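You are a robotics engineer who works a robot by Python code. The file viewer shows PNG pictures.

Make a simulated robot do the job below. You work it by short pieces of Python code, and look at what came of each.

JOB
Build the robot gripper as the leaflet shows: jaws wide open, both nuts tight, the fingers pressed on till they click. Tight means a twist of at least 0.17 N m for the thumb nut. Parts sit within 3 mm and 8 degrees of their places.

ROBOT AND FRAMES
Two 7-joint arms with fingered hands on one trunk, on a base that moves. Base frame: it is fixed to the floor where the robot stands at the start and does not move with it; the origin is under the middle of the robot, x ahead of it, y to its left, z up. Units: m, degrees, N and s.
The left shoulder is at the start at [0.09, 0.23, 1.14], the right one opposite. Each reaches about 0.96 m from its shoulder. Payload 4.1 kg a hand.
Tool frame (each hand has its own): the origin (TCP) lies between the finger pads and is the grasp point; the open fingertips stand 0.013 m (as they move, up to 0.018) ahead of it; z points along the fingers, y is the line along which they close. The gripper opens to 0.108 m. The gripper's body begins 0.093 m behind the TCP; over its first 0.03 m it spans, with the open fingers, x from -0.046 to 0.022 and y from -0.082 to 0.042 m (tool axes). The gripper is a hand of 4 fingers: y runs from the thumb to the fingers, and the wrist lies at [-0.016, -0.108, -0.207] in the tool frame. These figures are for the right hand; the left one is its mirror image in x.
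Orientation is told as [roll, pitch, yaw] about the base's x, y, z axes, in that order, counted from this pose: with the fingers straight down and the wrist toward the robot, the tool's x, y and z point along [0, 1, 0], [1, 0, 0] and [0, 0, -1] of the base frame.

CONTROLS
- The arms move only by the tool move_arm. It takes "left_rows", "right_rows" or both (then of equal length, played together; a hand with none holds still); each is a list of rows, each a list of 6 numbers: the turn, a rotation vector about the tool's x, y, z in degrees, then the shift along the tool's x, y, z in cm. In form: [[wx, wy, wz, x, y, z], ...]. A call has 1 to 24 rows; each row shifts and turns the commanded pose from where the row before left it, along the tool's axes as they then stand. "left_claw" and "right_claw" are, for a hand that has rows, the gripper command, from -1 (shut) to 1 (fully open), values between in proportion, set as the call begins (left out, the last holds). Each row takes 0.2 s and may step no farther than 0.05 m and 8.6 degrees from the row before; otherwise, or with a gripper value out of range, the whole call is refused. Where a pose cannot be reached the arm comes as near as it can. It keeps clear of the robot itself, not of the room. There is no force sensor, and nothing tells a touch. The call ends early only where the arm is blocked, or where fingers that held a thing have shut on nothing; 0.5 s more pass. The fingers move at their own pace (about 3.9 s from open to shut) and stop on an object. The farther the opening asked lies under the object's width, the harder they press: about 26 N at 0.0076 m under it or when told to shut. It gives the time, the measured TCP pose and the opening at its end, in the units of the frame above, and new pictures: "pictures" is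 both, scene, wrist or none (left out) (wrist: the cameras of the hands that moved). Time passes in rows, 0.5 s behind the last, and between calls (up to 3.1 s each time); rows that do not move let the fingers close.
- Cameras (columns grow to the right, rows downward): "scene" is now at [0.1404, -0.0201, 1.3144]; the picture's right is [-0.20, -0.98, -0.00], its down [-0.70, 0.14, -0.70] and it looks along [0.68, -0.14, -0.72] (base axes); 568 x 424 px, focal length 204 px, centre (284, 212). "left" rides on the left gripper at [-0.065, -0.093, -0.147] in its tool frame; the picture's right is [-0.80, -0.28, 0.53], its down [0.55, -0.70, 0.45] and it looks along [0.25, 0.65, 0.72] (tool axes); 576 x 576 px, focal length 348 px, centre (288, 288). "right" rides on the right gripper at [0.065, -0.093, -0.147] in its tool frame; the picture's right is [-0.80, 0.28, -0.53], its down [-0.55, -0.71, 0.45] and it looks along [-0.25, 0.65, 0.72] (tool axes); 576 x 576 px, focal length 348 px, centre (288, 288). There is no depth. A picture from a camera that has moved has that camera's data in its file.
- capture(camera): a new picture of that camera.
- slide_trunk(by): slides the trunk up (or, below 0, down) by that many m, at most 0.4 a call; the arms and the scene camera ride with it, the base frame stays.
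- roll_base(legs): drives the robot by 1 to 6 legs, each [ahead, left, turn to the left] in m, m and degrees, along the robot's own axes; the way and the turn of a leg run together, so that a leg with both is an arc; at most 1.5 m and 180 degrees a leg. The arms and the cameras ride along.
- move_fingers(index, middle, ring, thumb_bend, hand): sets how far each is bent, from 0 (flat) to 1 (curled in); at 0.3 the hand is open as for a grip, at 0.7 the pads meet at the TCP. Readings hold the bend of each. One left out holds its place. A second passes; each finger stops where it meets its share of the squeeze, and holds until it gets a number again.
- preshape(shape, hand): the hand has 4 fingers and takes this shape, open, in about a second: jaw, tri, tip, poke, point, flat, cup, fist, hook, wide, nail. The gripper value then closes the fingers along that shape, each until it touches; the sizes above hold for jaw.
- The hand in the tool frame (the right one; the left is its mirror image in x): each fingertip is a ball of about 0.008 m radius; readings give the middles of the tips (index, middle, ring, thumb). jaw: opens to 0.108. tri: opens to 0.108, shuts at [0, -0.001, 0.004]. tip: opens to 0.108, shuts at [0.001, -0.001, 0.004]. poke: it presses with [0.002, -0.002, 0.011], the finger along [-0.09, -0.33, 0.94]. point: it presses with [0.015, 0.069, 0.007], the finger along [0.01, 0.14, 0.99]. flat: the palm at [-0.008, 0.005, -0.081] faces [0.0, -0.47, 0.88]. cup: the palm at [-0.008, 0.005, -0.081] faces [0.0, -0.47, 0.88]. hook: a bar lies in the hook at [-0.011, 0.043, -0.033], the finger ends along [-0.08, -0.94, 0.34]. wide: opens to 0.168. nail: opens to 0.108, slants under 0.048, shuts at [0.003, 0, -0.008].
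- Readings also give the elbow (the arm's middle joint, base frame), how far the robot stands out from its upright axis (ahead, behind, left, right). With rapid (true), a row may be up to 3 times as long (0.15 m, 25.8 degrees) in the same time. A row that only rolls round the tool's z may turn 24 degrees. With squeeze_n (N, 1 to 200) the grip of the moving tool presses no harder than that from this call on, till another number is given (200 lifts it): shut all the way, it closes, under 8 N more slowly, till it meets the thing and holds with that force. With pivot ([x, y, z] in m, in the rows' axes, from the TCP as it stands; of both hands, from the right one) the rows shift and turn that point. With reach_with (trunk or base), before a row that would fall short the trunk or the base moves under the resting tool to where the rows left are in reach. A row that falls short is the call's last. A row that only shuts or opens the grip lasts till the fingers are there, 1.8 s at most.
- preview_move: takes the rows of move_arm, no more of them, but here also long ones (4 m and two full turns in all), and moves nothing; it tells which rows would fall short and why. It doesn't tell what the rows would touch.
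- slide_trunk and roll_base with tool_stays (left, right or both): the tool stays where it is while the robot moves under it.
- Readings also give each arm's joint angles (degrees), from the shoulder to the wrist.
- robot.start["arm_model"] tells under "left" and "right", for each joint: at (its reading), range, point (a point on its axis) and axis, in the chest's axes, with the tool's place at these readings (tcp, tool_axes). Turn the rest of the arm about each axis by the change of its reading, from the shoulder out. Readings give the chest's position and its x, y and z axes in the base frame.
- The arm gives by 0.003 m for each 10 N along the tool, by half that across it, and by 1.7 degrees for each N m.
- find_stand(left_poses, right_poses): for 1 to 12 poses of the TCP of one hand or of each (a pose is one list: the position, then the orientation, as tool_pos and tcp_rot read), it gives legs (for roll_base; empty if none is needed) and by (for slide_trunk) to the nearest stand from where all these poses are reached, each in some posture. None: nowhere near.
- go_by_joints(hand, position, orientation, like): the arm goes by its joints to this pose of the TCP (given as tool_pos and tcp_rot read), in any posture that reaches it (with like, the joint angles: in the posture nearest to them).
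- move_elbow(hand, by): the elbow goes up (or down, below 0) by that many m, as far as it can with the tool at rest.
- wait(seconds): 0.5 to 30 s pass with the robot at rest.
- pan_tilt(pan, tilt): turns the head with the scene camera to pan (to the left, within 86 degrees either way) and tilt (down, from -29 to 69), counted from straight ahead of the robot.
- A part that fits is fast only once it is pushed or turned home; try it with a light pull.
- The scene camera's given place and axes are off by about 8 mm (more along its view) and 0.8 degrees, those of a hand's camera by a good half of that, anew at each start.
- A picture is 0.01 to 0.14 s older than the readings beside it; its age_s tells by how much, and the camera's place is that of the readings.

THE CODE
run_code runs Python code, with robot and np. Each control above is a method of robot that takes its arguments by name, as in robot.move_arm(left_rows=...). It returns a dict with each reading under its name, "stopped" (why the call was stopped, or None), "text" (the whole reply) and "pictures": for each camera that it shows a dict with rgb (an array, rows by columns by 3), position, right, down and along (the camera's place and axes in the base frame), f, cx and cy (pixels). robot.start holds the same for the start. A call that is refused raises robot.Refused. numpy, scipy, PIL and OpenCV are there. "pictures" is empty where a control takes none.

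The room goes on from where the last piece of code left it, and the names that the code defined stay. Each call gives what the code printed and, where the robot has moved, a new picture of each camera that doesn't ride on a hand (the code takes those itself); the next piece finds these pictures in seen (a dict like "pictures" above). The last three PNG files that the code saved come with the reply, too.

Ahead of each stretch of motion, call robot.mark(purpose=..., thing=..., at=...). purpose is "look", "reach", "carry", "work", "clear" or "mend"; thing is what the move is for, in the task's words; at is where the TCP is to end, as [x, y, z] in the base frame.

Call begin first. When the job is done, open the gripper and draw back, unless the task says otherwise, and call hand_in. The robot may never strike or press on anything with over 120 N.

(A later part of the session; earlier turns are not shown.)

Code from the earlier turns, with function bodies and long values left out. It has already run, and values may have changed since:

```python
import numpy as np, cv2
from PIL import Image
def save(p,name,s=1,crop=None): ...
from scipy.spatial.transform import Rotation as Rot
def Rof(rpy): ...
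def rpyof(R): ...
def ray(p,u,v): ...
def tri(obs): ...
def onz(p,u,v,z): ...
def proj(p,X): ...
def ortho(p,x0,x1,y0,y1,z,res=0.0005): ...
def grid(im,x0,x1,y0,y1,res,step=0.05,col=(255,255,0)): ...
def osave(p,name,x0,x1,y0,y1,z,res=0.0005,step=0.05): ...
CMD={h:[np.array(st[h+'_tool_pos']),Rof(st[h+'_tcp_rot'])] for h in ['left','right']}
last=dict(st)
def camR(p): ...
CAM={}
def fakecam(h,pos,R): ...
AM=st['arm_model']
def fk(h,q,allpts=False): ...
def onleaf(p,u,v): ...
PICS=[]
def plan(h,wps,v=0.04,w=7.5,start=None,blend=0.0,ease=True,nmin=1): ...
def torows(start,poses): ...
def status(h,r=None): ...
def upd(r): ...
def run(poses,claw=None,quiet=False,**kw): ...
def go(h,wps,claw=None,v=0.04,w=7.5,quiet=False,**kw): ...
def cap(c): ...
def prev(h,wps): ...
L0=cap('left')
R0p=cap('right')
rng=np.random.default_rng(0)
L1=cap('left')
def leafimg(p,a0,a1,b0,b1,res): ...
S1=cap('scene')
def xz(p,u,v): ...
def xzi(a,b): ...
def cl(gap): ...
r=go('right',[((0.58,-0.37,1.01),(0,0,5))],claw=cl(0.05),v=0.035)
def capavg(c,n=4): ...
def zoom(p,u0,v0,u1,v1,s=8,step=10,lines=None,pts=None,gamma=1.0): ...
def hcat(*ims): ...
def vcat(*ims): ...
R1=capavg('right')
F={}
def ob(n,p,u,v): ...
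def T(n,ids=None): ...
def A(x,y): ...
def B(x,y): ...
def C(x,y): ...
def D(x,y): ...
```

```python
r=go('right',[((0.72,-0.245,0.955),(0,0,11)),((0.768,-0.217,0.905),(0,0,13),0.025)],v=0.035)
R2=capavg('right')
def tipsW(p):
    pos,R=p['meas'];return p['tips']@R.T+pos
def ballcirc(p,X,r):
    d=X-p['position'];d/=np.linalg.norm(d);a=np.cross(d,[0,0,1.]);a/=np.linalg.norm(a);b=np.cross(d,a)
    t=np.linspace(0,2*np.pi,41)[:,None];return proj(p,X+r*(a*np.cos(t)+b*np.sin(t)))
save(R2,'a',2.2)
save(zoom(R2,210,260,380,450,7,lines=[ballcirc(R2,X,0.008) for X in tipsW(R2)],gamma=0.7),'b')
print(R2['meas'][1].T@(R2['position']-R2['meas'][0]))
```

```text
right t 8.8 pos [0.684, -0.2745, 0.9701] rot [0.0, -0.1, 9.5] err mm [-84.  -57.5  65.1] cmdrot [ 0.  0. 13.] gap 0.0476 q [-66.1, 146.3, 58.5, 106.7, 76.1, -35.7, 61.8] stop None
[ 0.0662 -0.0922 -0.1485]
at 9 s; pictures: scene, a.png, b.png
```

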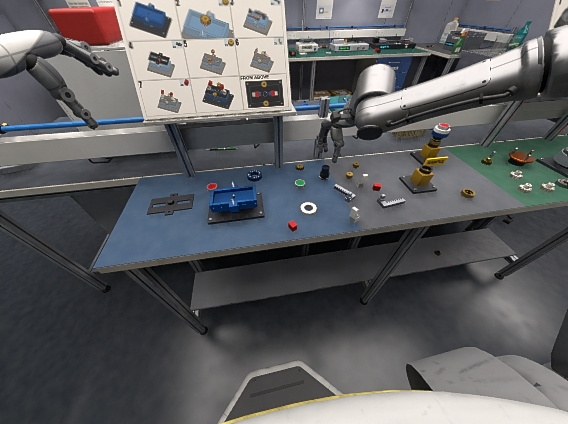

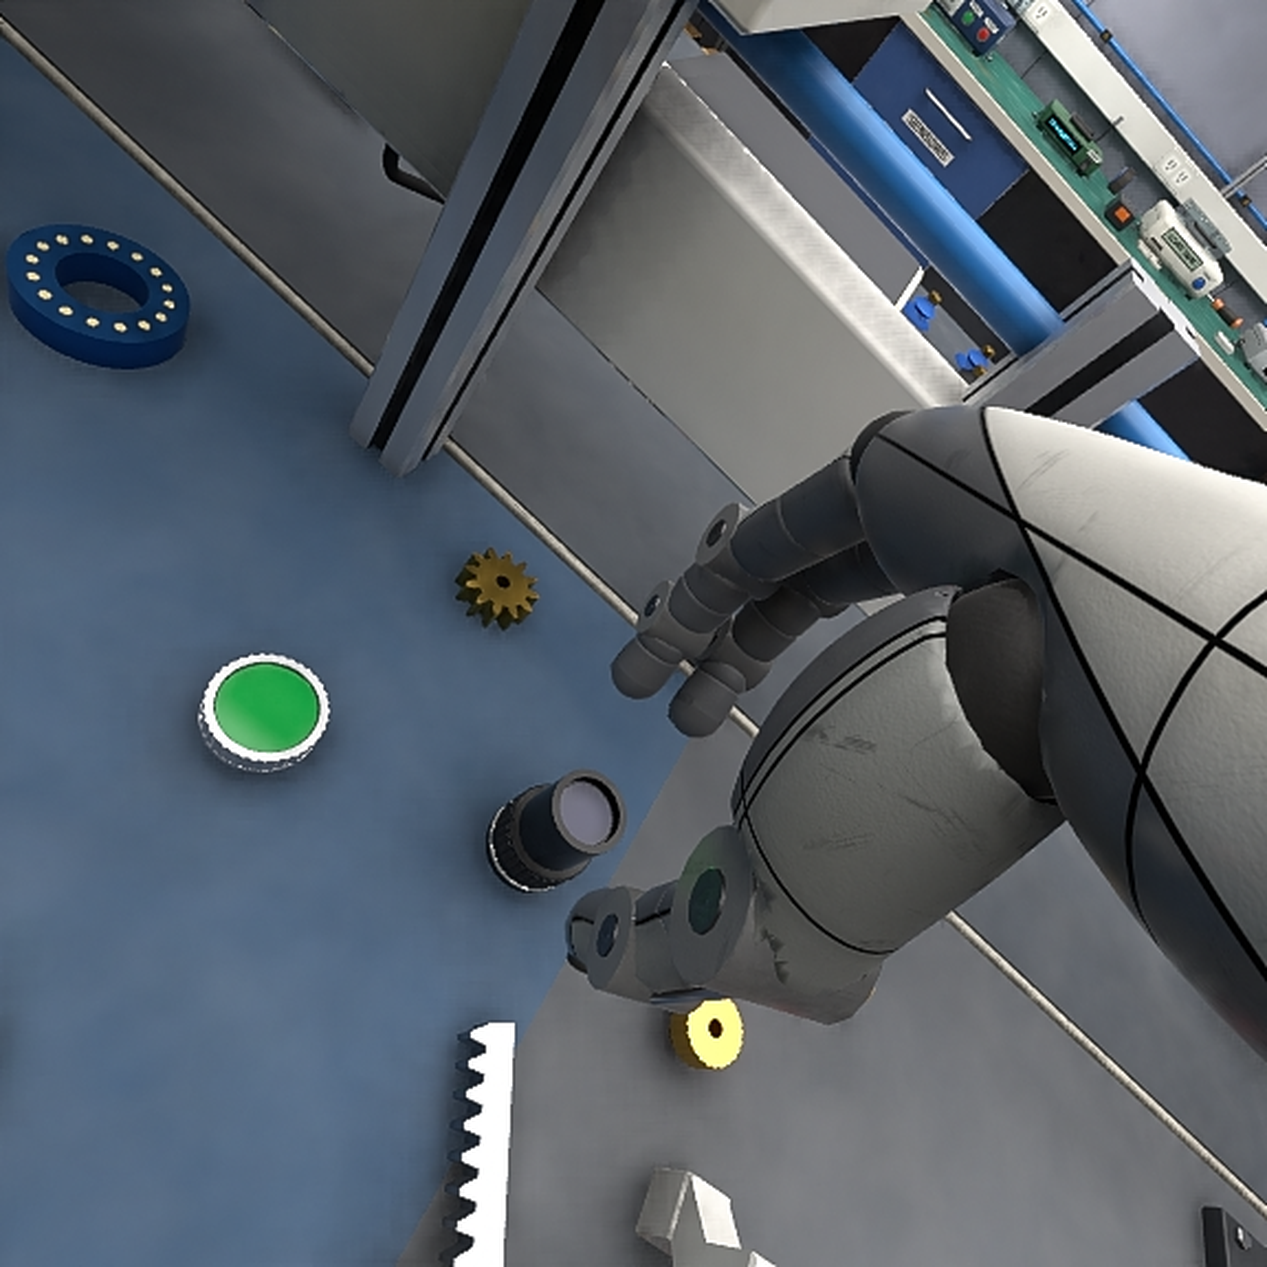

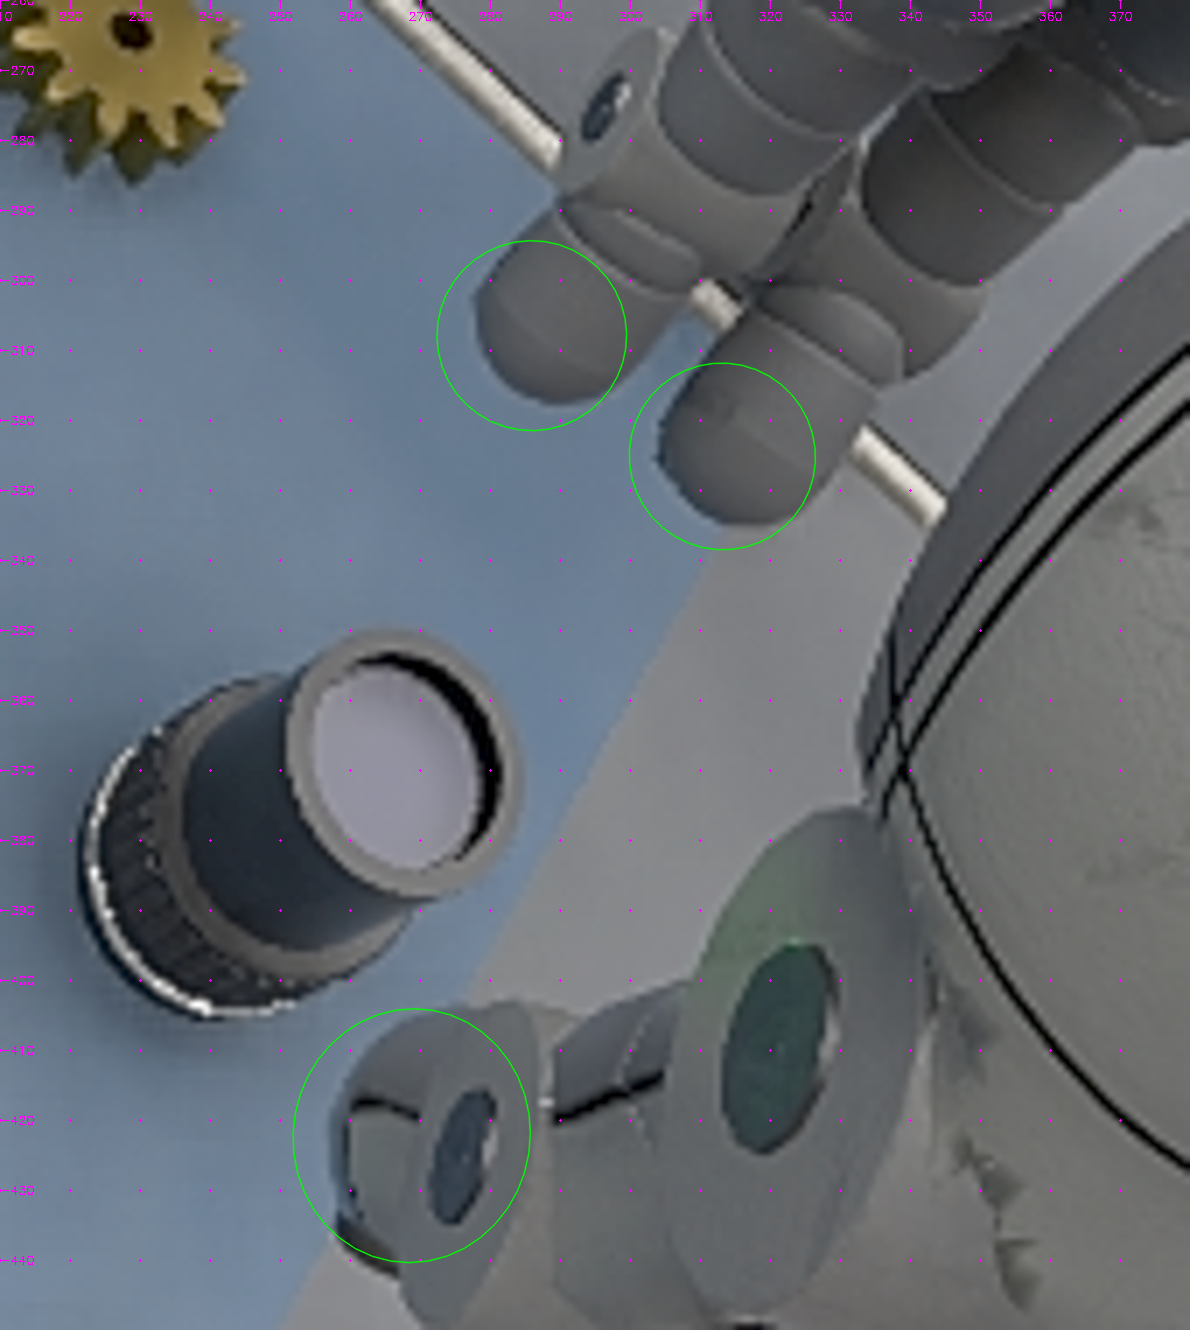

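```python
print(r['text'])
RNG=np.array(AM['right']['range'])
def fkc(h,q):
    m=AM[h];R=np.eye(3);t=np.zeros(3);pts=[];ax=[]
    for i in range(7):
        a=np.array(m['axis'][i]);a/=np.linalg.norm(a);pt=np.array(m['point'][i])
        pts.append(R@pt+t);ax.append(R@a)
        Ri=cv2.Rodrigues(a*np.radians(q[i]-m['at'][i]))[0]
        t=R@(pt-Ri@pt)+t;R=R@Ri
    return R@np.array(m['tcp'])+t,R@np.array(m['tool_axes']).T,np.array(pts),np.array(ax)
def ik(h,pos,R,q0,chest=None,it=60,center=0.0):
    c=np.array(last['chest position']) if chest is None else np.array(chest)
    q=np.array(q0,float);pos=np.array(pos)-c
    for k in range(it):
        p,Q,pts,ax=fkc(h,q)
        e=np.r_[pos-p,0.3*Rot.from_matrix(R@Q.T).as_rotvec()]
        if np.linalg.norm(e)<2e-4 and (center==0 or k>it//2): return q,pts[3]+c
        J=np.vstack([np.cross(ax,p-pts).T,0.3*ax.T])
        Jp=J.T@np.linalg.inv(J@J.T+1e-4*np.eye(6))
        dq=np.degrees(Jp@e)
        if center and k<=it//2:
            g=1/(q-RNG[:,0]+3)**2-1/(RNG[:,1]-q+3)**2
            n=(np.eye(7)-Jp@J)@g;dq+=n/max(np.linalg.norm(n),1e-4)*center
        q=np.clip(q+dq*min(1,20/np.abs(dq).max()),RNG[:,0],RNG[:,1])
    return None,None
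def allik(h,pos,rpy,chest=None,n=30):
    out=[]
    for i in range(n):
        q,e=ik(h,pos,Rof(rpy),rng.uniform(RNG[:,0],RNG[:,1]),chest,it=80,center=3)
        if q is not None and not any(np.abs(q-o[0]).max()<15 for o in out): out.append((q,e,np.minimum(q-RNG[:,0],RNG[:,1]-q).min()))
    return sorted(out,key=lambda o:-o[2])
for cz in [1.11,1.25,1.35]:
  for pos,rpy in [((0.79,-0.213,0.868),(0,0,13)),((0.617,0.042,0.91),(0,0,88))]:
    print(cz,pos)
    for o in allik('right',pos,rpy,[0.003,0,cz]): print('  ',np.round(o[0]),o[1],round(o[2]))
```

```text
time_s: 8.8
left_tool_pos: [0.6559, 0.2515, 1.1819]
left_tcp_rot: [-7.1, -32.6, -17.2]
left_finger_gap: 0.1076
left_shape: jaw
left_bend: [0.3, 0.3, 0.3, 0.3]
left_fingertips: [[-0.0096, 0.0614, 0.0046], [0.0094, 0.0617, 0.0045], [0.0277, 0.0621, 0.0007], [0.0075, -0.0611, 0.0023]]
left_joint angles: [84.5, 89.8, -60.9, 105.4, -94.4, 36.1, -148.9]
left_elbow: [0.2344, 0.5756, 1.2364]
right_tool_pos: [0.684, -0.2745, 0.9701]
right_tcp_rot: [0.0, -0.1, 9.5]
right_finger_gap: 0.0476
right_shape: tri
right_bend: [0.51, 0.52, 0.95, 0.53]
right_fingertips: [[0.0095, 0.0322, 0.0055], [-0.0105, 0.0322, 0.0047], [-0.0267, -0.0082, -0.06], [-0.0024, -0.033, 0.0031]]
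right_joint angles: [-66.1, 146.3, 58.5, 106.7, 76.1, -35.7, 61.8]
right_elbow: [0.2971, -0.4776, 1.2942]
right hand out of reach, approached as far as the arm can: row 5 (row 5: joint 1, 2 at its end (1 is at the shoulder); short by 0.005 m and 0.0 degrees)
right joints allow a turn about the tool's z of: [0.0, -20.0]
trunk travel left (down, up): [-0.617, 0.323]
robot x, y, heading: [-0.0012, 0.0002, -0.1]
stands out: [0.756, 0.289, 0.651, 0.561]
chest position: [0.0038, 0.0013, 1.1096]
chest axes: [[1.0, 0.0001, -0.0039], [-0.0001, 1.0, -0.0005], [0.0039, 0.0005, 1.0]]
head pan, tilt: [-11.4, 45.6]
1.11 (0.79, -0.213, 0.868)
   [ 66.  50. -63.  88.  56. -60.  43.] [ 0.4039 -0.4445  1.0604] 55
   [ 54.  36. -35.  85.  43. -76.  29.] [ 0.3984 -0.3973  0.9642] 39
   [  83.   53.  -87.   65.  -92.   43. -159.] [ 0.4186 -0.4309  1.1514] 13
   [103. -12. 122.  66. -66. -58. -57.] [ 0.4327 -0.0547  1.151 ] 11
   [ 70. -16.  73.  84. 150.  85. 125.] [ 0.4095 -0.0885  0.9677] 7
1.11 (0.617, 0.042, 0.91)
   [ 79.  39. -67. 100.  96. -58. -15.] [ 0.4519 -0.3612  1.1069] 44
   [ 91.  40. -94.  78. -49.  45. 130.] [ 0.4553 -0.3447  1.1767] 42
   [  59.   19.  -25.   75. -108.   91.  139.] [ 0.4324 -0.2812  0.9572] 24
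   [ 57.  17. -29.  98.  71. -94. -19.] [ 0.423  -0.2747  0.9374] 21
   [ 127.   21. -139.   81. -151.  -36.  -90.] [ 0.408  -0.1684  1.3469] 8
   [ 116.   34. -117.   91.  161.  -28.  -55.] [ 0.4307 -0.2605  1.3133] 3
1.25 (0.79, -0.213, 0.868)
   [ 54.  41. -62.  78.  45. -51.  41.] [ 0.3898 -0.4172  1.1095] 64
   [  75.   45.  -94.   57.  -93.   30. -159.] [ 0.4308 -0.4043  1.2201] 13
   [ 91. -12. 123.  58. -59. -48. -61.] [ 0.4396 -0.08    1.2124] 11
   [ 88. -15. 129.  77. 138.  53.  93.] [ 0.4269 -0.0636  1.188 ] 8
   [  42.   17.    4.   63. -157.   69.  168.] [ 0.3653 -0.3147  1.007 ] 4
   [ 71. -19.  97.  76. 149.  65. 111.] [ 0.3991 -0.0739  1.1011] 4
1.25 (0.617, 0.042, 0.91)
   [ 66.  33. -69.  95.  85. -53. -20.] [ 0.4371 -0.3501  1.1493] 49
   [ 82.  36. -91.  95. 100. -34. -22.] [ 0.46   -0.3363  1.2469] 49
   [ 78.  34. -93.  72. -56.  39. 124.] [ 0.4576 -0.3339  1.2166] 48
   [ 51.  22. -45.  93.  70. -74. -26.] [ 0.3989 -0.3125  1.0493] 41
   [ 62.  29. -61.  70. -86.  59. 132.] [ 0.4316 -0.3332  1.1203] 40
   [  50.   18.  -33.   70. -110.   78.  130.] [ 0.3966 -0.2906  1.0392] 37
   [  88.   34. -113.   76.  -29.   28.  109.] [ 0.4663 -0.3136  1.274 ] 34
   [ 42.   4. -22.  91.  51. -96. -37.] [ 0.3519 -0.2155  0.9817] 19
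   [  42.   -3.    1.   73. -143.  100.  115.] [ 0.3473 -0.1839  0.9813] 15
   [ 111.   16. -137.   75. -151.  -28.  -98.] [ 0.4541 -0.1667  1.3843] 10
   [  42.  -17.   21.   78. -164.  108.  102.] [ 0.3231 -0.1073  0.9842] 0
1.35 (0.79, -0.213, 0.868)
   [ 48.  32. -60.  64.  40. -42.  36.] [ 0.3788 -0.3757  1.1533] 55
   [  66.   38. -101.   65.   46.  -24.   66.] [ 0.4225 -0.3845  1.2464] 46
   [ 41.  22. -34.  61.  29. -52.  18.] [ 0.3567 -0.3279  1.102 ] 45
   [ 39.   9. -10.  58.  16. -57.   1.] [ 0.3487 -0.2625  1.0793] 32
   [ 48.  -8.  34.  53.  -9. -58. -25.] [ 0.3667 -0.1575  1.1077] 15
   [ 77. -11. 112.  45. -52. -42. -57.] [ 0.4314 -0.1137  1.2349] 12
   [  79.   33. -137.   56.    4.   -2.  135.] [ 0.453  -0.3416  1.3016] 10
   [ 75. -13. 124.  63. 144.  45.  94.] [ 0.4177 -0.0991  1.2154] 10
   [  41.   16.    1.   49. -155.   54.  164.] [ 0.3581 -0.3081  1.0972] 8
   [  64.   36.  -89.   43.  -91.   24. -170.] [ 0.4251 -0.3722  1.2387] 2
   [  76.   34. -129.   47.  -38.    7.  172.] [ 0.4497 -0.3451  1.2902] 0
1.35 (0.617, 0.042, 0.91)
   [ 68.  28. -91.  62. -58.  38. 116.] [ 0.4433 -0.3146  1.238 ] 51
   [ 58.  27. -70.  85.  80. -50. -28.] [ 0.4172 -0.3283  1.1868] 50
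   [  43.   12.  -28.   61. -117.   74.  118.] [ 0.3628 -0.2641  1.0935] 35
   [ 100.   11. -138.   65. -150.  -27. -104.] [ 0.468  -0.1588  1.3956] 9
at 9 s; pictures: none, as the robot has not moved
```

```python
def sync(h): CMD[h]=[np.array(last[h+'_tool_pos']),Rof(last[h+'_tcp_rot'])]
sync('right')
qa=np.array(last['right_joint angles']);ch=np.array([0.003,0,1.25])
pa=fkc('right',qa)[0]+ch
for pos,rpy,q0 in [((0.6,-0.33,1.03),(0,0,8),(45,55,-50,110,60,-50,40)),((0.52,-0.40,1.08),(0,0,8),(35,65,-30,120,60,-50,40)),((0.5,-0.42,1.1),(0,0,8),(15,70,-10,120,60,-50,40)),((0.55,-0.4,1.05),(0,0,8),(15,60,-10,120,60,-50,40))]:
    qb,e=ik('right',pos,Rof(rpy),q0,ch);print(pos,np.round(qb),e)
    for t in np.linspace(0,1,9):
        p,Q,pts,_=fkc('right',qa+(qb-qa)*t);p=p+ch
        d=np.array(pos)-pa;s=np.clip((p-pa)@d/(d@d),0,1)
        print('   ',p,np.round(rpyof(Q)),round(np.linalg.norm(p-pa-s*d),3))
```

```text
(0.6, -0.33, 1.03) [ 41.  78. -45. 127.  53. -65.  55.] [ 0.2369 -0.5858  1.2185]
    [ 0.6801 -0.273   1.116 ] [-0. -0.  9.] 0.0
    [ 0.6654 -0.3864  1.1704] [-8. -4.  2.] 0.125
    [ 0.6312 -0.4798  1.2012] [-11.  -7.  -6.] 0.22
    [ 0.5929 -0.5441  1.1996] [-10.  -8. -12.] 0.273
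    [ 0.5655 -0.5719  1.1694] [ -8.  -8. -15.] 0.281
    [ 0.5576 -0.56    1.1234] [ -4.  -5. -15.] 0.252
    [ 0.5676 -0.5099  1.0777] [ -1.  -3. -11.] 0.189
    [ 0.5859 -0.4291  1.0449] [ 1. -1. -3.] 0.101
    [ 0.6  -0.33  1.03] [-0.  0.  8.] 0.0
(0.52, -0.4, 1.08) [ 15.  96. -18. 135.  65. -56.  50.] [ 0.1252 -0.6151  1.2962]
    [ 0.6801 -0.273   1.116 ] [-0. -0.  9.] 0.0
    [ 0.6622 -0.3462  1.1516] [-6. -2.  6.] 0.065
    [ 0.635  -0.4086  1.1755] [-9. -3.  2.] 0.111
    [ 0.6035 -0.4561  1.1842] [-11.  -4.  -1.] 0.137
    [ 0.5733 -0.4854  1.1773] [-10.  -4.  -3.] 0.14
    [ 0.549  -0.4942  1.1579] [-8. -3. -4.] 0.126
    [ 0.5329 -0.4819  1.1313] [-5. -2. -2.] 0.098
    [ 0.5243 -0.4495  1.1036] [-3. -1.  2.] 0.055
    [ 0.52 -0.4   1.08] [-0.  0.  8.] 0.0
(0.5, -0.42, 1.1) [ -1.  92.   6. 135.  71. -63.  43.] [ 0.0982 -0.6197  1.2679]
    [ 0.6801 -0.273   1.116 ] [-0. -0.  9.] 0.0
    [ 0.6607 -0.3406  1.1499] [-5. -2.  6.] 0.055
    [ 0.6331 -0.3979  1.1729] [-8. -3.  3.] 0.093
    [ 0.6014 -0.4421  1.1829] [-9. -3.  0.] 0.113
    [ 0.57   -0.4711  1.1798] [-9. -3. -1.] 0.115
    [ 0.5428 -0.4835  1.1659] [-7. -2. -2.] 0.101
    [ 0.522  -0.4786  1.145 ] [-5. -1. -0.] 0.077
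    [ 0.5082 -0.4569  1.1215] [-3. -0.  3.] 0.044
    [ 0.5  -0.42  1.1 ] [-0.  0.  8.] 0.0
(0.55, -0.4, 1.05) [ 16.  78. -13. 130.  60. -70.  41.] [ 0.159  -0.6053  1.1822]
    [ 0.6801 -0.273   1.116 ] [-0. -0.  9.] 0.0
    [ 0.663  -0.3705  1.1627] [-7. -3.  4.] 0.092
    [ 0.6308 -0.4518  1.1909] [-10.  -5.  -2.] 0.156
    [ 0.5932 -0.5114  1.1958] [-11.  -6.  -6.] 0.188
    [ 0.5604 -0.5448  1.1783] [-10.  -5.  -9.] 0.194
    [ 0.5395 -0.5495  1.1454] [-8. -4. -9.] 0.178
    [ 0.5333 -0.525   1.1067] [-5. -2. -6.] 0.138
    [ 0.539  -0.4735  1.0724] [-2. -1. -1.] 0.078
    [ 0.55 -0.4   1.05] [ 0. -0.  8.] 0.0
at 9 s; pictures: none, as the robot has not moved
```

```python
robot.mark(purpose='mend',thing='right arm posture, to reach the pinion',at=[0.54,-0.42,1.04])
r=upd(robot.slide_trunk(by=0.14));CMD['left'][0]=CMD['left'][0]+[0,0,0.14];sync('right');status('right');status('left')
qb,e=ik('right',(0.54,-0.42,1.04),Rof((0,0,8)),(16,76,-14,130,60,-70,41));print(qb)
r=robot.go_by_joints(hand='right',position=[0.54,-0.42,1.04],orientation=[0,0,8],like=[float(x) for x in qb])
CMD['right']=[np.array([0.54,-0.42,1.04]),Rof((0,0,8))];upd(r)
print(r['text'])
R3=capavg('right');save(R3,'a',2.2)
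```

```text
right t 11.1 pos [0.6833, -0.2743, 1.1092] rot [0.0, -0.1, 9.5] err mm [0. 0. 0.] cmdrot [ 0.  -0.1  9.5] gap 0.0476 q [-66.0, 146.2, 58.5, 106.9, 76.1, -35.7, 61.8] stop None
left t 11.1 pos [0.6567, 0.2517, 1.32] rot [-7.1, -32.6, -17.2] err mm [-0.3  1.7 -2. ] cmdrot [ -7.  -32.5 -17.3] gap 0.1076 q [85.7, 90.0, -62.5, 105.3, -94.1, 35.6, -148.9] stop None
[  9.9338  79.8644  -8.9327 129.6733  60.6077 -67.0437  39.1449]
time_s: 14.1
left_tool_pos: [0.6557, 0.2517, 1.3215]
left_tcp_rot: [-6.9, -32.7, -17.2]
left_finger_gap: 0.1076
left_shape: jaw
left_bend: [0.3, 0.3, 0.3, 0.3]
left_fingertips: [[-0.0096, 0.0614, 0.0046], [0.0094, 0.0617, 0.0045], [0.0277, 0.0621, 0.0007], [0.0075, -0.0611, 0.0023]]
left_joint angles: [85.7, 90.0, -62.5, 105.3, -94.1, 35.6, -148.9]
left_elbow: [0.2317, 0.5726, 1.3801]
right_tool_pos: [0.5402, -0.421, 1.0407]
right_tcp_rot: [0.0, 0.2, 7.9]
right_finger_gap: 0.0476
right_shape: tri
right_bend: [0.51, 0.52, 0.95, 0.53]
right_fingertips: [[0.0095, 0.0322, 0.0055], [-0.0105, 0.0322, 0.0047], [-0.0267, -0.0082, -0.06], [-0.0024, -0.033, 0.0031]]
right_joint angles: [10.3, 80.5, -9.1, 130.2, 60.7, -67.2, 40.0]
right_elbow: [0.1364, -0.6119, 1.19]
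trunk travel left (down, up): [-0.757, 0.183]
robot x, y, heading: [-0.0012, 0.0002, -0.1]
stands out: [0.727, 0.289, 0.65, 0.692]
chest position: [0.003, -0.0001, 1.2497]
chest axes: [[1.0, 0.0001, -0.0029], [-0.0001, 1.0, 0.0003], [0.0029, -0.0003, 1.0]]
head pan, tilt: [-11.4, 45.6]
at 14 s; pictures: scene, a.png
```

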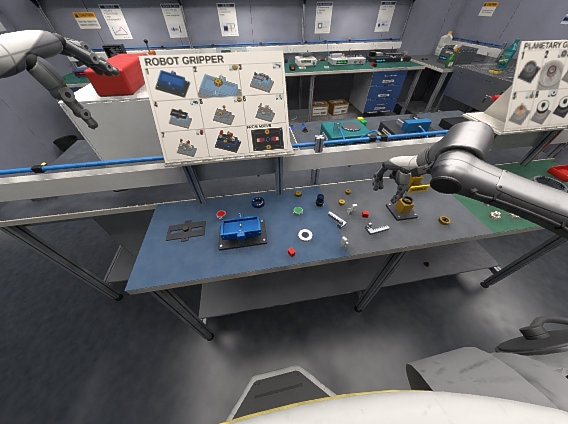

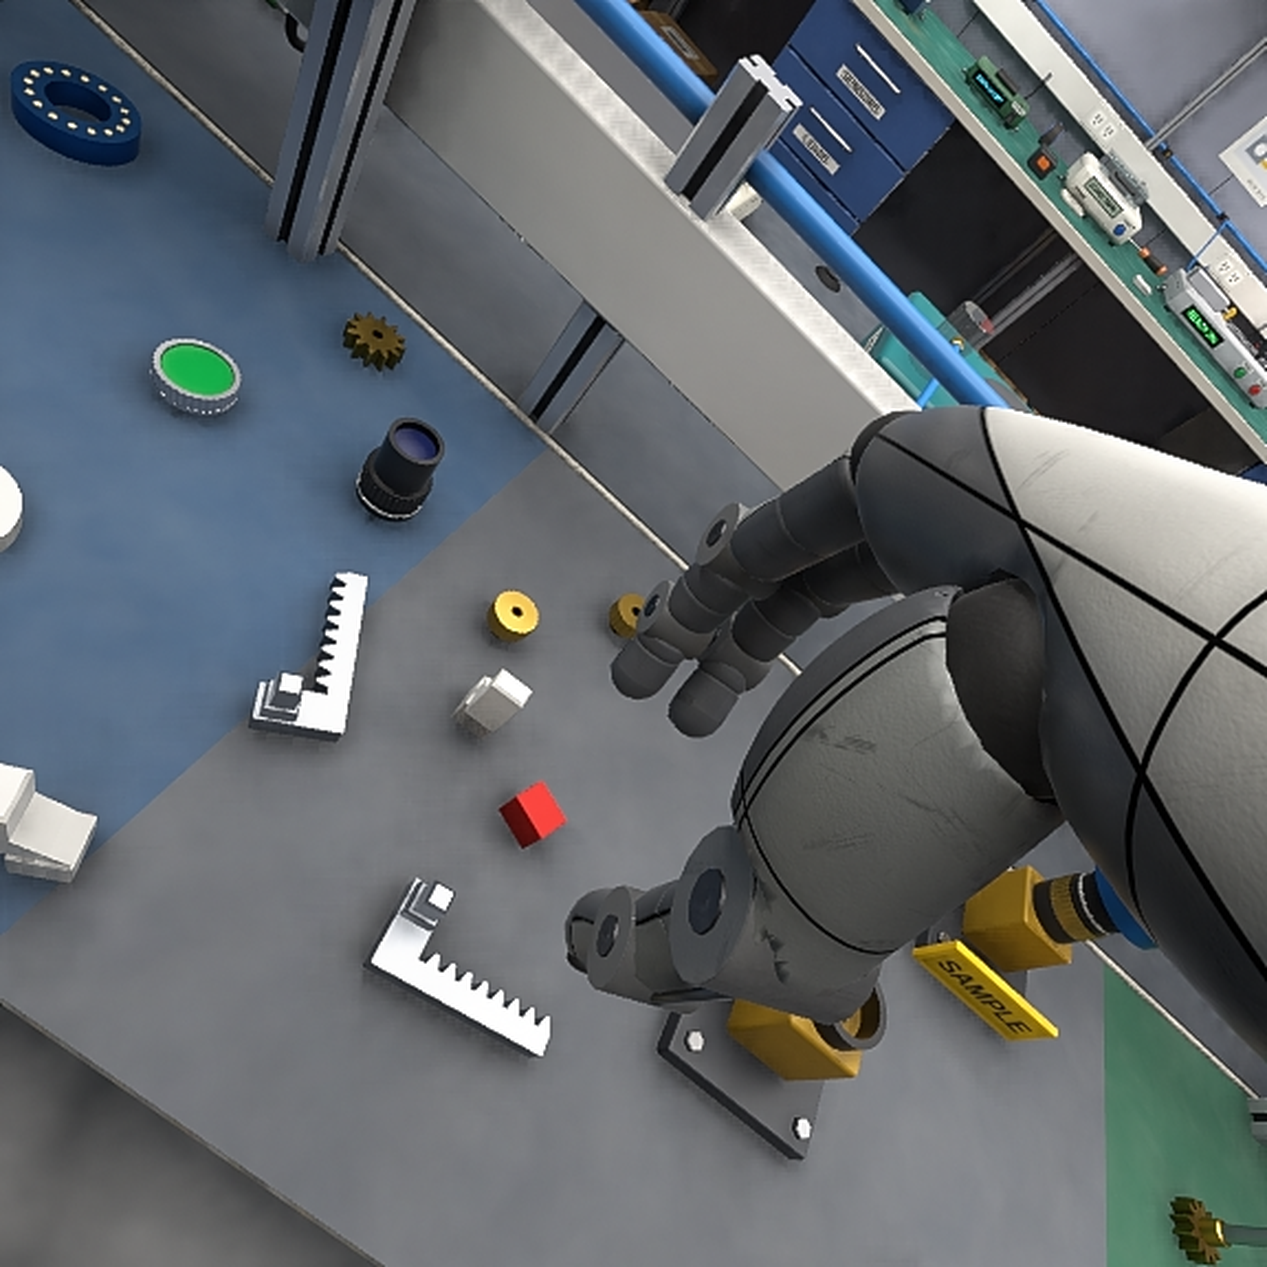

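```python
from scipy.sparse import lil_matrix
NOM={'right':np.array([0.065,-0.093,-0.147]),'left':np.array([-0.065,-0.093,-0.147])}
def orthon(M):
    u,s,vt=np.linalg.svd(M);return u@vt
NOMR={'right':orthon(CAM['right'][1])}
NOMR['left']=np.diag([-1,1,1])@NOMR['right']@np.diag([-1,1,1])
def toolfromcam(p):
    h=p['cam'];g=p.get('given',p);R=orthon(camR(g))@NOMR[h].T;return g['position']-R@NOM[h],R
for p in [R0p,R1,R2,R3,L0,L1]:
    t,R=toolfromcam(p);print(p['id'],p['cam'],t,rpyof(R),'meas',p['meas'][0],rpyof(p['meas'][1]),'d',(t-p['meas'][0])*1000)
sift=cv2.SIFT_create(nfeatures=4000,contrastThreshold=0.02)
def handmask(h):
    m=np.full((576,576),255,np.uint8)
    pl=np.array([[576,210],[440,175],[385,185],[310,225],[268,300],[280,330],[325,350],[245,405],[240,520],[330,510],[400,470],[470,400],[576,500]],np.int32)
    if h=='left': pl[:,0]=576-pl[:,0];pl[7:,1]+=20
    cv2.fillPoly(m,[pl],0);return m
def feats(p):
    if 'kp' not in p:
        g=cv2.cvtColor(p['rgb'],cv2.COLOR_RGB2GRAY)
        k,d=sift.detectAndCompute(g,handmask(p['cam']));p['kp']=np.array([x.pt for x in k])+0.25;p['des']=d;p['ks']=np.array([x.size for x in k])
    return p['kp'],p['des']
def rays(p,uv):
    d=p['along']+np.outer((uv[:,0]-p['cx'])/p['f'],p['right'])+np.outer((uv[:,1]-p['cy'])/p['f'],p['down']);return d/np.linalg.norm(d,axis=1)[:,None]
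def match(a,b,tol=4):
    ka,da=feats(a);kb,db=feats(b)
    m=cv2.BFMatcher().knnMatch(da,db,k=2);m=[x[0] for x in m if x[0].distance<0.75*x[1].distance]
    if not m: return np.zeros((0,2)),np.zeros((0,2))
    ia=np.array([x.queryIdx for x in m]);ib=np.array([x.trainIdx for x in m])
    ra,rb=rays(a,ka[ia]),rays(b,kb[ib]);t=b['position']-a['position']
    n=np.cross(t,ra);n/=np.linalg.norm(n,axis=1)[:,None];e=np.abs((n*rb).sum(1))*348
    ok=(e<tol)&(a['ks'][ia]<12)&(b['ks'][ib]<12)
    return ka[ia[ok]],kb[ib[ok]]
for a,b in [(R0p,R1),(R0p,R3),(R1,R3),(R1,R2),(R2,R3),(R0p,R2)]: print(a['id'],b['id'],len(match(a,b)[0]))
```

```text
1 right [ 0.4069 -0.5132  1.1879] [0. 0. 0.] meas [ 0.4073 -0.5134  1.185 ] [0. 0. 0.] d [-0.4  0.2  2.9]
6 right [ 0.5786 -0.368   1.0149] [ 0.0115 -0.0772  5.0236] meas [ 0.5783 -0.3688  1.0121] [-0.  -0.1  4.9] d [0.3293 0.84   2.8125]
7 right [ 0.6841 -0.2734  0.9713] [-0.0972  0.1566  9.5895] meas [ 0.684  -0.2745  0.9701] [ 0.  -0.1  9.5] d [0.0739 1.0884 1.1567]
8 right [ 0.5411 -0.4186  1.0417] [-0.0631  0.2524  7.8917] meas [ 0.5402 -0.421   1.0407] [0.  0.2 7.9] d [0.9241 2.4355 0.9634]
0 left [ 0.5606 -0.0457  1.1577] [0.0903 0.1184 0.0119] meas [ 0.5608 -0.0448  1.1587] [ 0.1  0.1 -0. ] d [-0.2173 -0.949  -0.9892]
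3 left [0.6537 0.2503 1.1801] [ -6.9747 -32.7088 -17.3333] meas [0.6552 0.2515 1.1816] [ -6.9 -32.6 -17.2] d [-1.4595 -1.2258 -1.4615]
1 6 56
1 8 55
6 8 102
6 7 46
7 8 43
1 7 16
at 14 s; pictures: none, as the robot has not moved
```

```python
import scipy.sparse as sp, scipy.sparse.linalg as spl, time
def ex(w): return cv2.Rodrigues(np.asarray(w,float))[0]
def lg(R): return cv2.Rodrigues(np.asarray(R,float))[0].ravel() if abs(np.trace(R)-3)>1e-4 else 0.5*np.array([R[2,1]-R[1,2],R[0,2]-R[2,0],R[1,0]-R[0,1]])
HE={h:[NOM[h].copy(),NOMR[h].copy(),np.zeros(3)] for h in NOM}
TIPOBS={'right':[(R2['tips'][0],(290.3,305.3)),(R2['tips'][1],(316.3,322.6))],'left':[]}
MATCH={}
def matchidx(a,b,tol=5):
    key=(a['id'],b['id'])
    if key in MATCH: return MATCH[key]
    ka,da=feats(a);kb,db=feats(b)
    m=cv2.BFMatcher().knnMatch(da,db,k=2);m=[x[0] for x in m if x[0].distance<0.7*x[1].distance]
    out=[]
    if m:
        ia=np.array([x.queryIdx for x in m]);ib=np.array([x.trainIdx for x in m])
        ra,rb=rays(a,ka[ia]),rays(b,kb[ib]);t=b['position']-a['position']
        n=np.cross(t,ra);n/=np.linalg.norm(n,axis=1)[:,None];e=np.abs((n*rb).sum(1))*348
        ok=(e<tol)&(a['ks'][ia]<10)&(b['ks'][ib]<10)
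        if a['cam']==b['cam']: ok&=~((np.linalg.norm(ka[ia]-kb[ib],axis=1)<2)&(np.linalg.norm(ka[ia]-[288,360],axis=1)<170))
        out=list(zip(ia[ok],ib[ok]))
    MATCH[key]=out;return out
def setcam(p,c,R): p['position']=c;p['right'],p['down'],p['along']=R[:,0].copy(),R[:,1].copy(),R[:,2].copy()
def initpic(p):
    if 'given' not in p:
        p['given']={k:np.array(p[k]) for k in ['position','right','down','along']}
        h=p['cam'];t,R=toolfromcam(p);t=t+R@HE[h][2];t=0.4*t+0.6*p['meas'][0];R=orthon(R+p['meas'][1])
        setcam(p,t+R@HE[h][0],R@HE[h][1])
def toolof(p):
    h=p['cam'];R=camR(p)@HE[h][1].T;return p['position']-R@HE[h][0],R
XP={}
def BA(pics,iters=8,verbose=True,maxd=0.35):
    for p in pics: initpic(p)
    par={}
    def find(x):
        while par.setdefault(x,x)!=x: x=par[x]
        return x
    for i,a in enumerate(pics):
        for j in range(i+1,len(pics)):
            b=pics[j]
            if np.linalg.norm(a['position']-b['position'])>maxd or a['along']@b['along']<0.75: continue
            for x,y in matchidx(a,b): par[find((i,)+tuple(np.round(a['kp'][x],2)))]=find((j,)+tuple(np.round(b['kp'][y],2)))
    tr={}
    for k in list(par): tr.setdefault(find(k),[]).append(k)
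    idx={p['id']:i for i,p in enumerate(pics)}
    tracks=[(None,t) for t in tr.values() if len({k[0] for k in t})==len(t)]
    tracks+=[(n,[(idx[i],*uv) for i,uv in F[n].items() if i in idx]) for n in F]
    X=[];O=[];names=[]
    for n,t in tracks:
        if len(t)<2: continue
        try: x,_=tri([(pics[i],u,v) for i,u,v in t])
        except Exception: continue
        dep=[(x-pics[i]['position'])@pics[i]['along'] for i,u,v in t]
        if min(dep)<0.08 or max(dep)>8: continue
        if n is None and max(np.linalg.norm(proj(pics[i],x)-[u,v]) for i,u,v in t)>4: continue
        for i,u,v in t: O.append((i,len(X),u,v,0.35 if n else 0.5))
        X.append(x);names.append(n)
    X=np.array(X);O=np.array(O);ci=O[:,0].astype(int);pi=O[:,1].astype(int);N=len(pics);M=len(X);hs=['right','left'];nb=6*N+18
    for it in range(iters):
        C=np.array([p['position'] for p in pics]);Rc=np.array([camR(p) for p in pics])
        Y=np.einsum('nji,nj->ni',Rc[ci],X[pi]-C[ci]);f=348.1
        res=288+f*Y[:,:2]/Y[:,2:]-O[:,2:4];e=np.linalg.norm(res,axis=1)
        w=1/O[:,4]/np.sqrt(1+(e/(2.0 if it<2 else 0.6))**2)
        D=np.zeros((len(O),2,3));D[:,0,0]=D[:,1,1]=f/Y[:,2];D[:,:,2]=-f*Y[:,:2]/Y[:,2:]**2;D*=w[:,None,None]
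        JX=np.einsum('nak,njk->naj',D,Rc[ci]);Jw=np.cross(D,Y[:,None,:])
        vals=np.concatenate([-JX,Jw,JX],2);cols=np.concatenate([6*ci[:,None]+np.arange(6),nb+3*pi[:,None]+np.arange(3)],1)
        J=sp.csr_matrix((vals.ravel(),(np.repeat(np.arange(2*len(O)),9),np.repeat(cols[:,None,:],2,1).ravel())),shape=(2*len(O),nb+3*M));rv=(res*w[:,None]).ravel()
        Jp=[];rp=[]
        def add(fun,cols):
            r0=fun(np.zeros(len(cols)));Jd=np.zeros((len(r0),nb))
            for k,c in enumerate(cols):
                d=np.zeros(len(cols));d[k]=1e-5;Jd[:,c]=(fun(d)-r0)/1e-5
            Jp.append(Jd);rp.append(r0)
        for i,p in enumerate(pics):
            h=p['cam'];o=6*N+9*hs.index(h);tg,Rg=toolfromcam(p)
            def fun(d):
                R=Rc[i]@ex(d[3:6])@(HE[h][1]@ex(d[9:12])).T;t=C[i]+d[:3]-R@(HE[h][0]+d[6:9])
                return np.r_[(t-p['meas'][0])/0.0008,lg(p['meas'][1].T@R)/0.0025,(t-tg-Rg@(HE[h][2]+d[12:15]))/0.001,lg(Rg.T@R)/0.0025]
            add(fun,list(range(6*i,6*i+6))+list(range(o,o+9)))
        for h in hs:
            o=6*N+9*hs.index(h)
            def fun(d):
                t=HE[h][0]+d[:3];R=HE[h][1]@ex(d[3:6]);out=[(t-NOM[h])/0.003,lg(NOMR[h].T@R)/0.006,(HE[h][2]+d[6:9])/0.002]
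                for x,uv in TIPOBS[h]:
                    y=R.T@(x-t);out.append((288+f*y[:2]/y[2]-uv)/1.5)
                return np.concatenate(out)
            add(fun,list(range(o,o+9)))
        Jp_=sp.hstack([sp.csr_matrix(np.vstack(Jp)),sp.csr_matrix((sum(map(len,rp)),3*M))])
        J=sp.vstack([J,Jp_]).tocsr();rv=np.r_[rv,np.concatenate(rp)]
        H=(J.T@J+sp.eye(J.shape[1])*1.0).tocsc();lu_=spl.splu(H);d=-lu_.solve(J.T@rv)
        for i,p in enumerate(pics): setcam(p,C[i]+d[6*i:6*i+3],Rc[i]@ex(d[6*i+3:6*i+6]))
        for h in hs:
            o=6*N+9*hs.index(h);HE[h][0]=HE[h][0]+d[o:o+3];HE[h][1]=HE[h][1]@ex(d[o+3:o+6]);HE[h][2]=HE[h][2]+d[o+6:o+9]
        X=X+d[nb:].reshape(-1,3)
    for k,n in enumerate(names):
        if n: XP[n]=X[k]
    if verbose:
        print('pts',M,'obs',len(O),'median e',np.median(e).round(2),'bad named',[(names[pi[k]],pics[ci[k]]['id'],e[k].round(1)) for k in range(len(O)) if names[pi[k]] and e[k]>1.2])
        for h in hs:
            o=6*N+9*hs.index(h);E=np.zeros((J.shape[1],3));E[o:o+3]=np.eye(3);sd=np.sqrt(np.diag(lu_.solve(E)[o:o+3]))
            print(h,'dt',((HE[h][0]-NOM[h])*1000).round(1),'sd',(sd*1000).round(1),'drot',np.degrees(lg(NOMR[h].T@HE[h][1])).round(2),'off',(HE[h][2]*1000).round(1))
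        for p in pics[-4:]:
            t,R=toolof(p);print(p['id'],p['cam'],t,rpyof(R).round(2),'-meas',((t-p['meas'][0])*1000).round(1),'-cmd',((t-p['cmd'][0])*1000).round(1))
def blob(p,u,v,r,dark=True,ch=None):
    """centroid of a dark/bright spot"""
    for k in range(3):
        u0,v0=int(round(u))-r,int(round(v))-r
        im=p['rgb'][v0:v0+2*r+1,u0:u0+2*r+1].astype(float);g=im.mean(2) if ch is None else im@np.array(ch)
        if dark: g=-g
        yy,xx=np.mgrid[:2*r+1,:2*r+1];rr=np.hypot(xx+u0+0.5-u,yy+v0+0.5-v)
        bg=np.median(g[(rr>r-1.5)&(rr<=r)]);top=np.percentile(g[rr<r],97);w=np.clip((g-bg)/(top-bg)*2-0.5,0,1)*(rr<r)
        u,v=u0+0.5+(w*xx).sum()/w.sum(),v0+0.5+(w*yy).sum()/w.sum()
    return u,v
for p,u,v,r_ in [(R0p,109.1,136.7,4),(R1,181.4,174.7,5),(R2,503/2.2,582/2.2,6),(R3,377/2.2,334/2.2,5),(L0,442,228,4)]: ob('gear',p,*blob(p,u,v,r_))
for p,u,v,r_ in [(R0p,47.3,153.3,20),(R1,94.2,202.5,26),(R2,266/2.2,707/2.2,32),(R3,197/2.2,368/2.2,24),(L0,470.7,288.7,20)]: ob('green',p,*blob(p,u,v,r_,False,[-0.5,1,-0.5]))
for p,u,v,r_ in [(R0p,166.6,226,4),(R1,261.8,316.3,6),(R2,715/2.2,1028/2.2,8),(R3,517/2.2,611/2.2,5)]: ob('nutA',p,*blob(p,u,v,r_))
for p,u,v,r_ in [(L0,274,375.3,17),(L1,527.5,486.7,24)]: ob('redf',p,*blob(p,u,v,r_,False,[1,-0.5,-0.5]))
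USE=[L0,L1,R0p,R1,R2,R3]
t0=time.time();BA(USE);print(time.time()-t0)
for n in XP: print(n,XP[n])
```

```text
pts 136 obs 330 median e 0.12 bad named []
right dt [ 2.6 -1.1  1.9] sd [1.1 1.6 2. ] drot [-0.01  0.3   0.01] off [-1.  -0.3  1.8]
left dt [-1.9 -1.7 -1.2] sd [2.2 2.2 2.2] drot [0.1  0.21 0.34] off [ 1.   0.7 -0.8]
1 right [ 0.4072 -0.514   1.1856] [ 0.03  0.06 -0.02] -meas [-0.1 -0.6  0.6] -cmd [-0.1 -0.6  0.6]
6 right [ 0.5784 -0.3688  1.0124] [-0.03 -0.11  4.91] -meas [0.1 0.  0.3] -cmd [-1.6  1.2  2.4]
7 right [ 0.6839 -0.2745  0.9699] [-0.    0.03  9.53] -meas [-0.1 -0.  -0.2] -cmd [-84.1 -57.5  64.9]
8 right [ 0.5403 -0.4201  1.0403] [-0.1   0.15  7.96] -meas [ 0.1  0.9 -0.4] -cmd [ 0.3 -0.1  0.3]
0.3179318904876709
rA_corner [ 0.5867 -0.3534  0.8622]
rA_end [ 0.6559 -0.3121  0.8651]
rA_arm [ 0.5681 -0.3219  0.8624]
rA_armbot [ 0.5683 -0.3218  0.8524]
rA_peg [ 0.5795 -0.3258  0.8856]
rA_in [ 0.5954 -0.3368  0.8644]
rB_corner [ 0.5198 -0.4187  0.8639]
rB_cornerbot [ 0.5201 -0.4185  0.8528]
rB_end [ 0.528 -0.5    0.863]
rB_peg [ 0.5475 -0.4238  0.8858]
rB_in [ 0.5308 -0.4344  0.863 ]
rB_blk [ 0.5405 -0.418   0.8715]
nutA [ 0.6944 -0.3779  0.8696]
gear [ 0.7929 -0.2142  0.8627]
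green [ 0.686  -0.1868  0.8652]
fA_top [ 0.6291 -0.3955  0.9073]
fB_c1 [ 0.4979 -0.2954  0.9089]
fB_c2 [ 0.5059 -0.3106  0.8708]
redf [0.7336 0.119  0.8598]
at 14 s; pictures: none, as the robot has not moved
```

```python
def run(poses,claw=None,quiet=False,check=True,**kw):
    n=max(len(v) for v in poses.values())
    poses={h:v+[v[-1]]*(n-len(v)) for h,v in poses.items()}
    k=int(np.ceil(n/24));m=int(np.ceil(n/k))
    for i in range(0,n,m):
        a={}
        for h,v in poses.items(): a[h+'_rows']=torows(CMD[h],v[i:i+m])
        if check:
            t=robot.preview_move(**a)['text']
            if 'every row is in reach' not in t: raise RuntimeError('preview: '+t)
        for h in poses:
            if claw and h in claw and claw[h] is not None and i==0: a[h+'_claw']=float(claw[h])
        r=robot.move_arm(**a,**kw)
        for h,v in poses.items(): CMD[h]=list(v[i:i+m][-1])
        upd(r)
        if r['stopped'] or 'out of reach' in r['text']:
            raise RuntimeError('STOPPED '+r['text'])
    if not quiet:
        for h in poses: status(h)
    return r
def plan2(d,v=0.035):
    n=max(len(plan(h,w_,v)) for h,w_ in d.items())
    return {h:plan(h,w_,v,nmin=n-1) for h,w_ in d.items()}
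pl=plan2({'right':[((0.72,-0.245,0.955),(0,0,12)),((0.775,-0.218,0.897),(0,0,13),0.025)],'left':[((0.60,0.255,1.12),(-3,-15,-34)),((0.62,0.255,0.94),(0,0,-50))]})
print({h:len(v) for h,v in pl.items()})
print(robot.preview_move(**{h+'_rows':torows(CMD[h],v) for h,v in pl.items()})['text'])
robot.mark(purpose='reach',thing='pinion',at=[0.793,-0.214,0.866])
r=run(pl)
R4=capavg('right');L2=capavg('left');save(R4,'a',2.2);save(L2,'b',2.2)
```

```text
{'right': 13, 'left': 13}
left hand would fall short: row 7, 8, 9, 10, 11, 12, 13 (row 7: joint 7 at its end (1 is at the shoulder); short by 0.027 m and 3.0 degrees; another posture of the arm reaches the last pose; with reach_with the robot looks for a place from which the rows are in reach)
left fingertips at the last pose, as now bent (base frame): [[0.652, 0.203, 0.936], [0.667, 0.215, 0.936], [0.681, 0.226, 0.94], [0.585, 0.307, 0.938]]
right fingertips at the last pose, as now bent (base frame): [[0.804, -0.201, 0.892], [0.808, -0.221, 0.893], [0.773, -0.246, 0.957], [0.744, -0.228, 0.894]]
Traceback (most recent call last):
  File "code19", line 29, in <module>
    r=run(pl)
  File "code19", line 11, in run
    if 'every row is in reach' not in t: raise RuntimeError('preview: '+t)
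                                         ^^^^^^^^^^^^^^^^^^^^^^^^^^^^^^^^^
RuntimeError: preview: left hand would fall short: row 7, 8, 9, 10, 11, 12, 13 (row 7: joint 7 at its end (1 is at the shoulder); short by 0.027 m and 3.0 degrees; another posture of the arm reaches the last pose; with reach_with the robot looks for a place from which the rows are in reach)
left fingertips at the last pose, as now bent (base frame): [[0.652, 0.203, 0.936], [0.667, 0.215, 0.936], [0.681, 0.226, 0.94], [0.585, 0.307, 0.938]]
right fingertips at the last pose, as now bent (base frame): [[0.804, -0.201, 0.892], [0.808, -0.221, 0.893], [0.773, -0.246, 0.957], [0.744, -0.228, 0.894]]
at 14 s; pictures: scene
```

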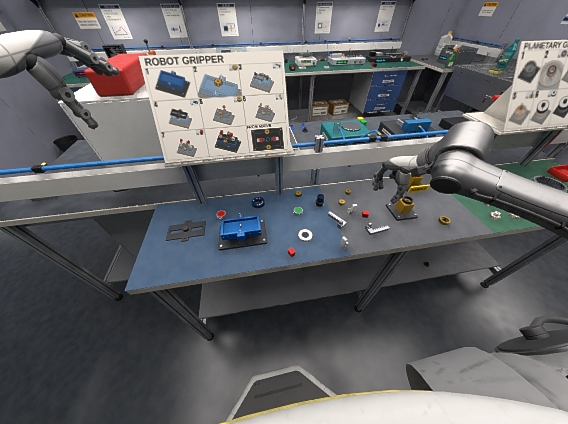

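```python
for pos,rpy in [((0.62,0.255,0.94),(0,0,-50)),((0.68,0.245,0.87),(0,0,-50)),((0.617,0.042,0.92),(0,0,-50)),((0.62,0.255,0.94),(0,0,-30))]:
    print(pos,rpy)
    for o in allik('left',pos,rpy)[:5]: print('  ',np.round(o[0]),o[1],round(o[2]))
def jpath(h,qb):
    qa=np.array(last[h+'_joint angles']);ch=np.array(last['chest position']);pa=fkc(h,qa)[0]+ch;pb=fkc(h,qb)[0]+ch
    for t in np.linspace(0,1,9):
        p,Q,pts,_=fkc(h,qa+(qb-qa)*t);p=p+ch;d=pb-pa;s=np.clip((p-pa)@d/(d@d+1e-9),0,1)
        print('   ',p,np.round(rpyof(Q)),round(np.linalg.norm(p-pa-s*d),3),pts[3]+ch)
qb,e=ik('left',(0.62,0.255,0.96),Rof((0,0,-50)),(55,60,-60,105,-90,50,-140));print(qb,e)
```

```text
(0.62, 0.255, 0.94) (0, 0, -50)
   [ 38.  61. -41. 113.  71. -58.   1.] [0.2806 0.5433 1.1255] 31
   [ 38.  59. -35.  90. -97.  60. 155.] [0.289  0.5332 1.1156] 17
   [ 47.  66. -52.  90. -88.  49. 155.] [0.2987 0.5476 1.1719] 17
   [ 102.  -10.  129.   92.  -58.  -88. -118.] [0.4387 0.0708 1.2824] 13
   [ 99. -15. 134. 112. 128.  94.  44.] [0.4279 0.0507 1.2502] 8
(0.68, 0.245, 0.87) (0, 0, -50)
   [ 41.  52. -46.  96.  70. -54.  -8.] [0.3181 0.4966 1.0911] 48
   [  32.   23.    7.   75. -132.   85.  130.] [0.3082 0.3689 0.9709] 30
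   [ 31.  18.  -2.  92.  43. -90. -31.] [0.3033 0.3367 0.9547] 25
   [  92.   -9.  125.   75.  -53.  -80. -110.] [0.4469 0.0971 1.2247] 14
   [ 100.   44. -141.   79. -154.  -17.  -93.] [0.4411 0.3685 1.3571] 6
(0.617, 0.042, 0.92) (0, 0, -50)
   [ 58.  45. -70. 112.  50. -54.  33.] [0.3944 0.4351 1.1368] 32
   [ 34.  15. -28. 109.  36. -88.   1.] [0.3167 0.3035 0.956 ] 27
   [  99.   43. -130.  105.   13.  -13.  101.] [0.4448 0.3621 1.3517] 17
   [  33.   12.   -8.   94. -143.   90.  157.] [0.3183 0.2891 0.9545] 15
   [  92.   45. -110.   91.  -93.   20. -161.] [0.4437 0.3804 1.3182] 11
(0.62, 0.255, 0.94) (0, 0, -30)
   [  86.   72. -117.  116.   34.  -24.   71.] [0.3311 0.5299 1.3274] 28
   [ 45.  68. -58. 119.  51. -52.  37.] [0.2848 0.5567 1.1715] 25
   [  25.   22.   11.  101. -142.   95.  157.] [0.2712 0.3766 0.9481] 15
   [  81.   72. -100.   98.  -97.   26. -160.] [0.334  0.5303 1.3116] 12
   [ 105.  -14.  132.   99.  -53.  -77. -106.] [0.4248 0.0447 1.2934] 9
None None
at 14 s; pictures: none, as the robot has not moved
```

```python
for pos,rpy in [((0.61,0.255,0.97),(0,0,-50)),((0.58,0.27,1.05),(0,0,-50))]:
    qb,e=ik('left',pos,Rof(rpy),(42,63,-48,113,72,-56,3));print(qb,e);jpath('left',qb)
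```

```text
[ 42.4409  66.6937 -45.2177 116.7918  73.7319 -56.0999   4.4118] [0.2802 0.5574 1.164 ]
    [0.6506 0.2538 1.3264] [ -7. -33. -17.] 0.0 [0.2315 0.5761 1.3783]
    [0.6157 0.1658 1.3595] [-53. -20.   1.] 0.1 [0.2484 0.5741 1.3597]
    [0.609  0.1368 1.419 ] [-89.   5.   5.] 0.155 [0.263  0.5722 1.338 ]
    [0.6437 0.1626 1.459 ] [-128.   33.   -6.] 0.161 [0.2748 0.5703 1.3134]
    [0.7044 0.2192 1.4401] [175.  46. -41.] 0.13 [0.2833 0.5684 1.2865]
    [0.7561 0.2744 1.3511] [118.  33. -73.] 0.11 [0.2884 0.5662 1.2575]
    [0.7641 0.302  1.2143] [ 78.  11. -78.] 0.134 [0.2897 0.5638 1.2271]
    [0.7122 0.2927 1.073 ] [ 39.  -3. -66.] 0.098 [0.287  0.5609 1.1957]
    [0.61  0.255 0.97 ] [  0.  -0. -50.] 0.0 [0.2802 0.5574 1.164 ]
[ 45.1893  75.0783 -39.4637 123.8461  82.8726 -59.7415   6.6359] [0.2587 0.5799 1.2166]
    [0.6506 0.2538 1.3264] [ -7. -33. -17.] 0.0 [0.2315 0.5761 1.3783]
    [0.6072 0.1655 1.3727] [-54. -21.   1.] 0.109 [0.242  0.5761 1.3629]
    [0.5924 0.1404 1.4458] [-91.   5.   5.] 0.175 [0.2509 0.5764 1.3458]
    [0.6206 0.1726 1.4974] [-131.   31.   -8.] 0.192 [0.258  0.5769 1.3269]
    [0.6771 0.2341 1.4874] [173.  43. -42.] 0.164 [0.2629 0.5775 1.3067]
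    [0.7267 0.2903 1.406 ] [118.  30. -71.] 0.116 [0.2656 0.5782 1.2852]
    [0.734  0.3159 1.2769] [ 78.   8. -77.] 0.111 [0.2659 0.5789 1.2629]
    [0.6822 0.3051 1.1443] [ 39.  -5. -65.] 0.086 [0.2636 0.5795 1.2399]
    [0.58 0.27 1.05] [  0.  -0. -50.] 0.0 [0.2587 0.5799 1.2166]
at 14 s; pictures: none, as the robot has not moved
```

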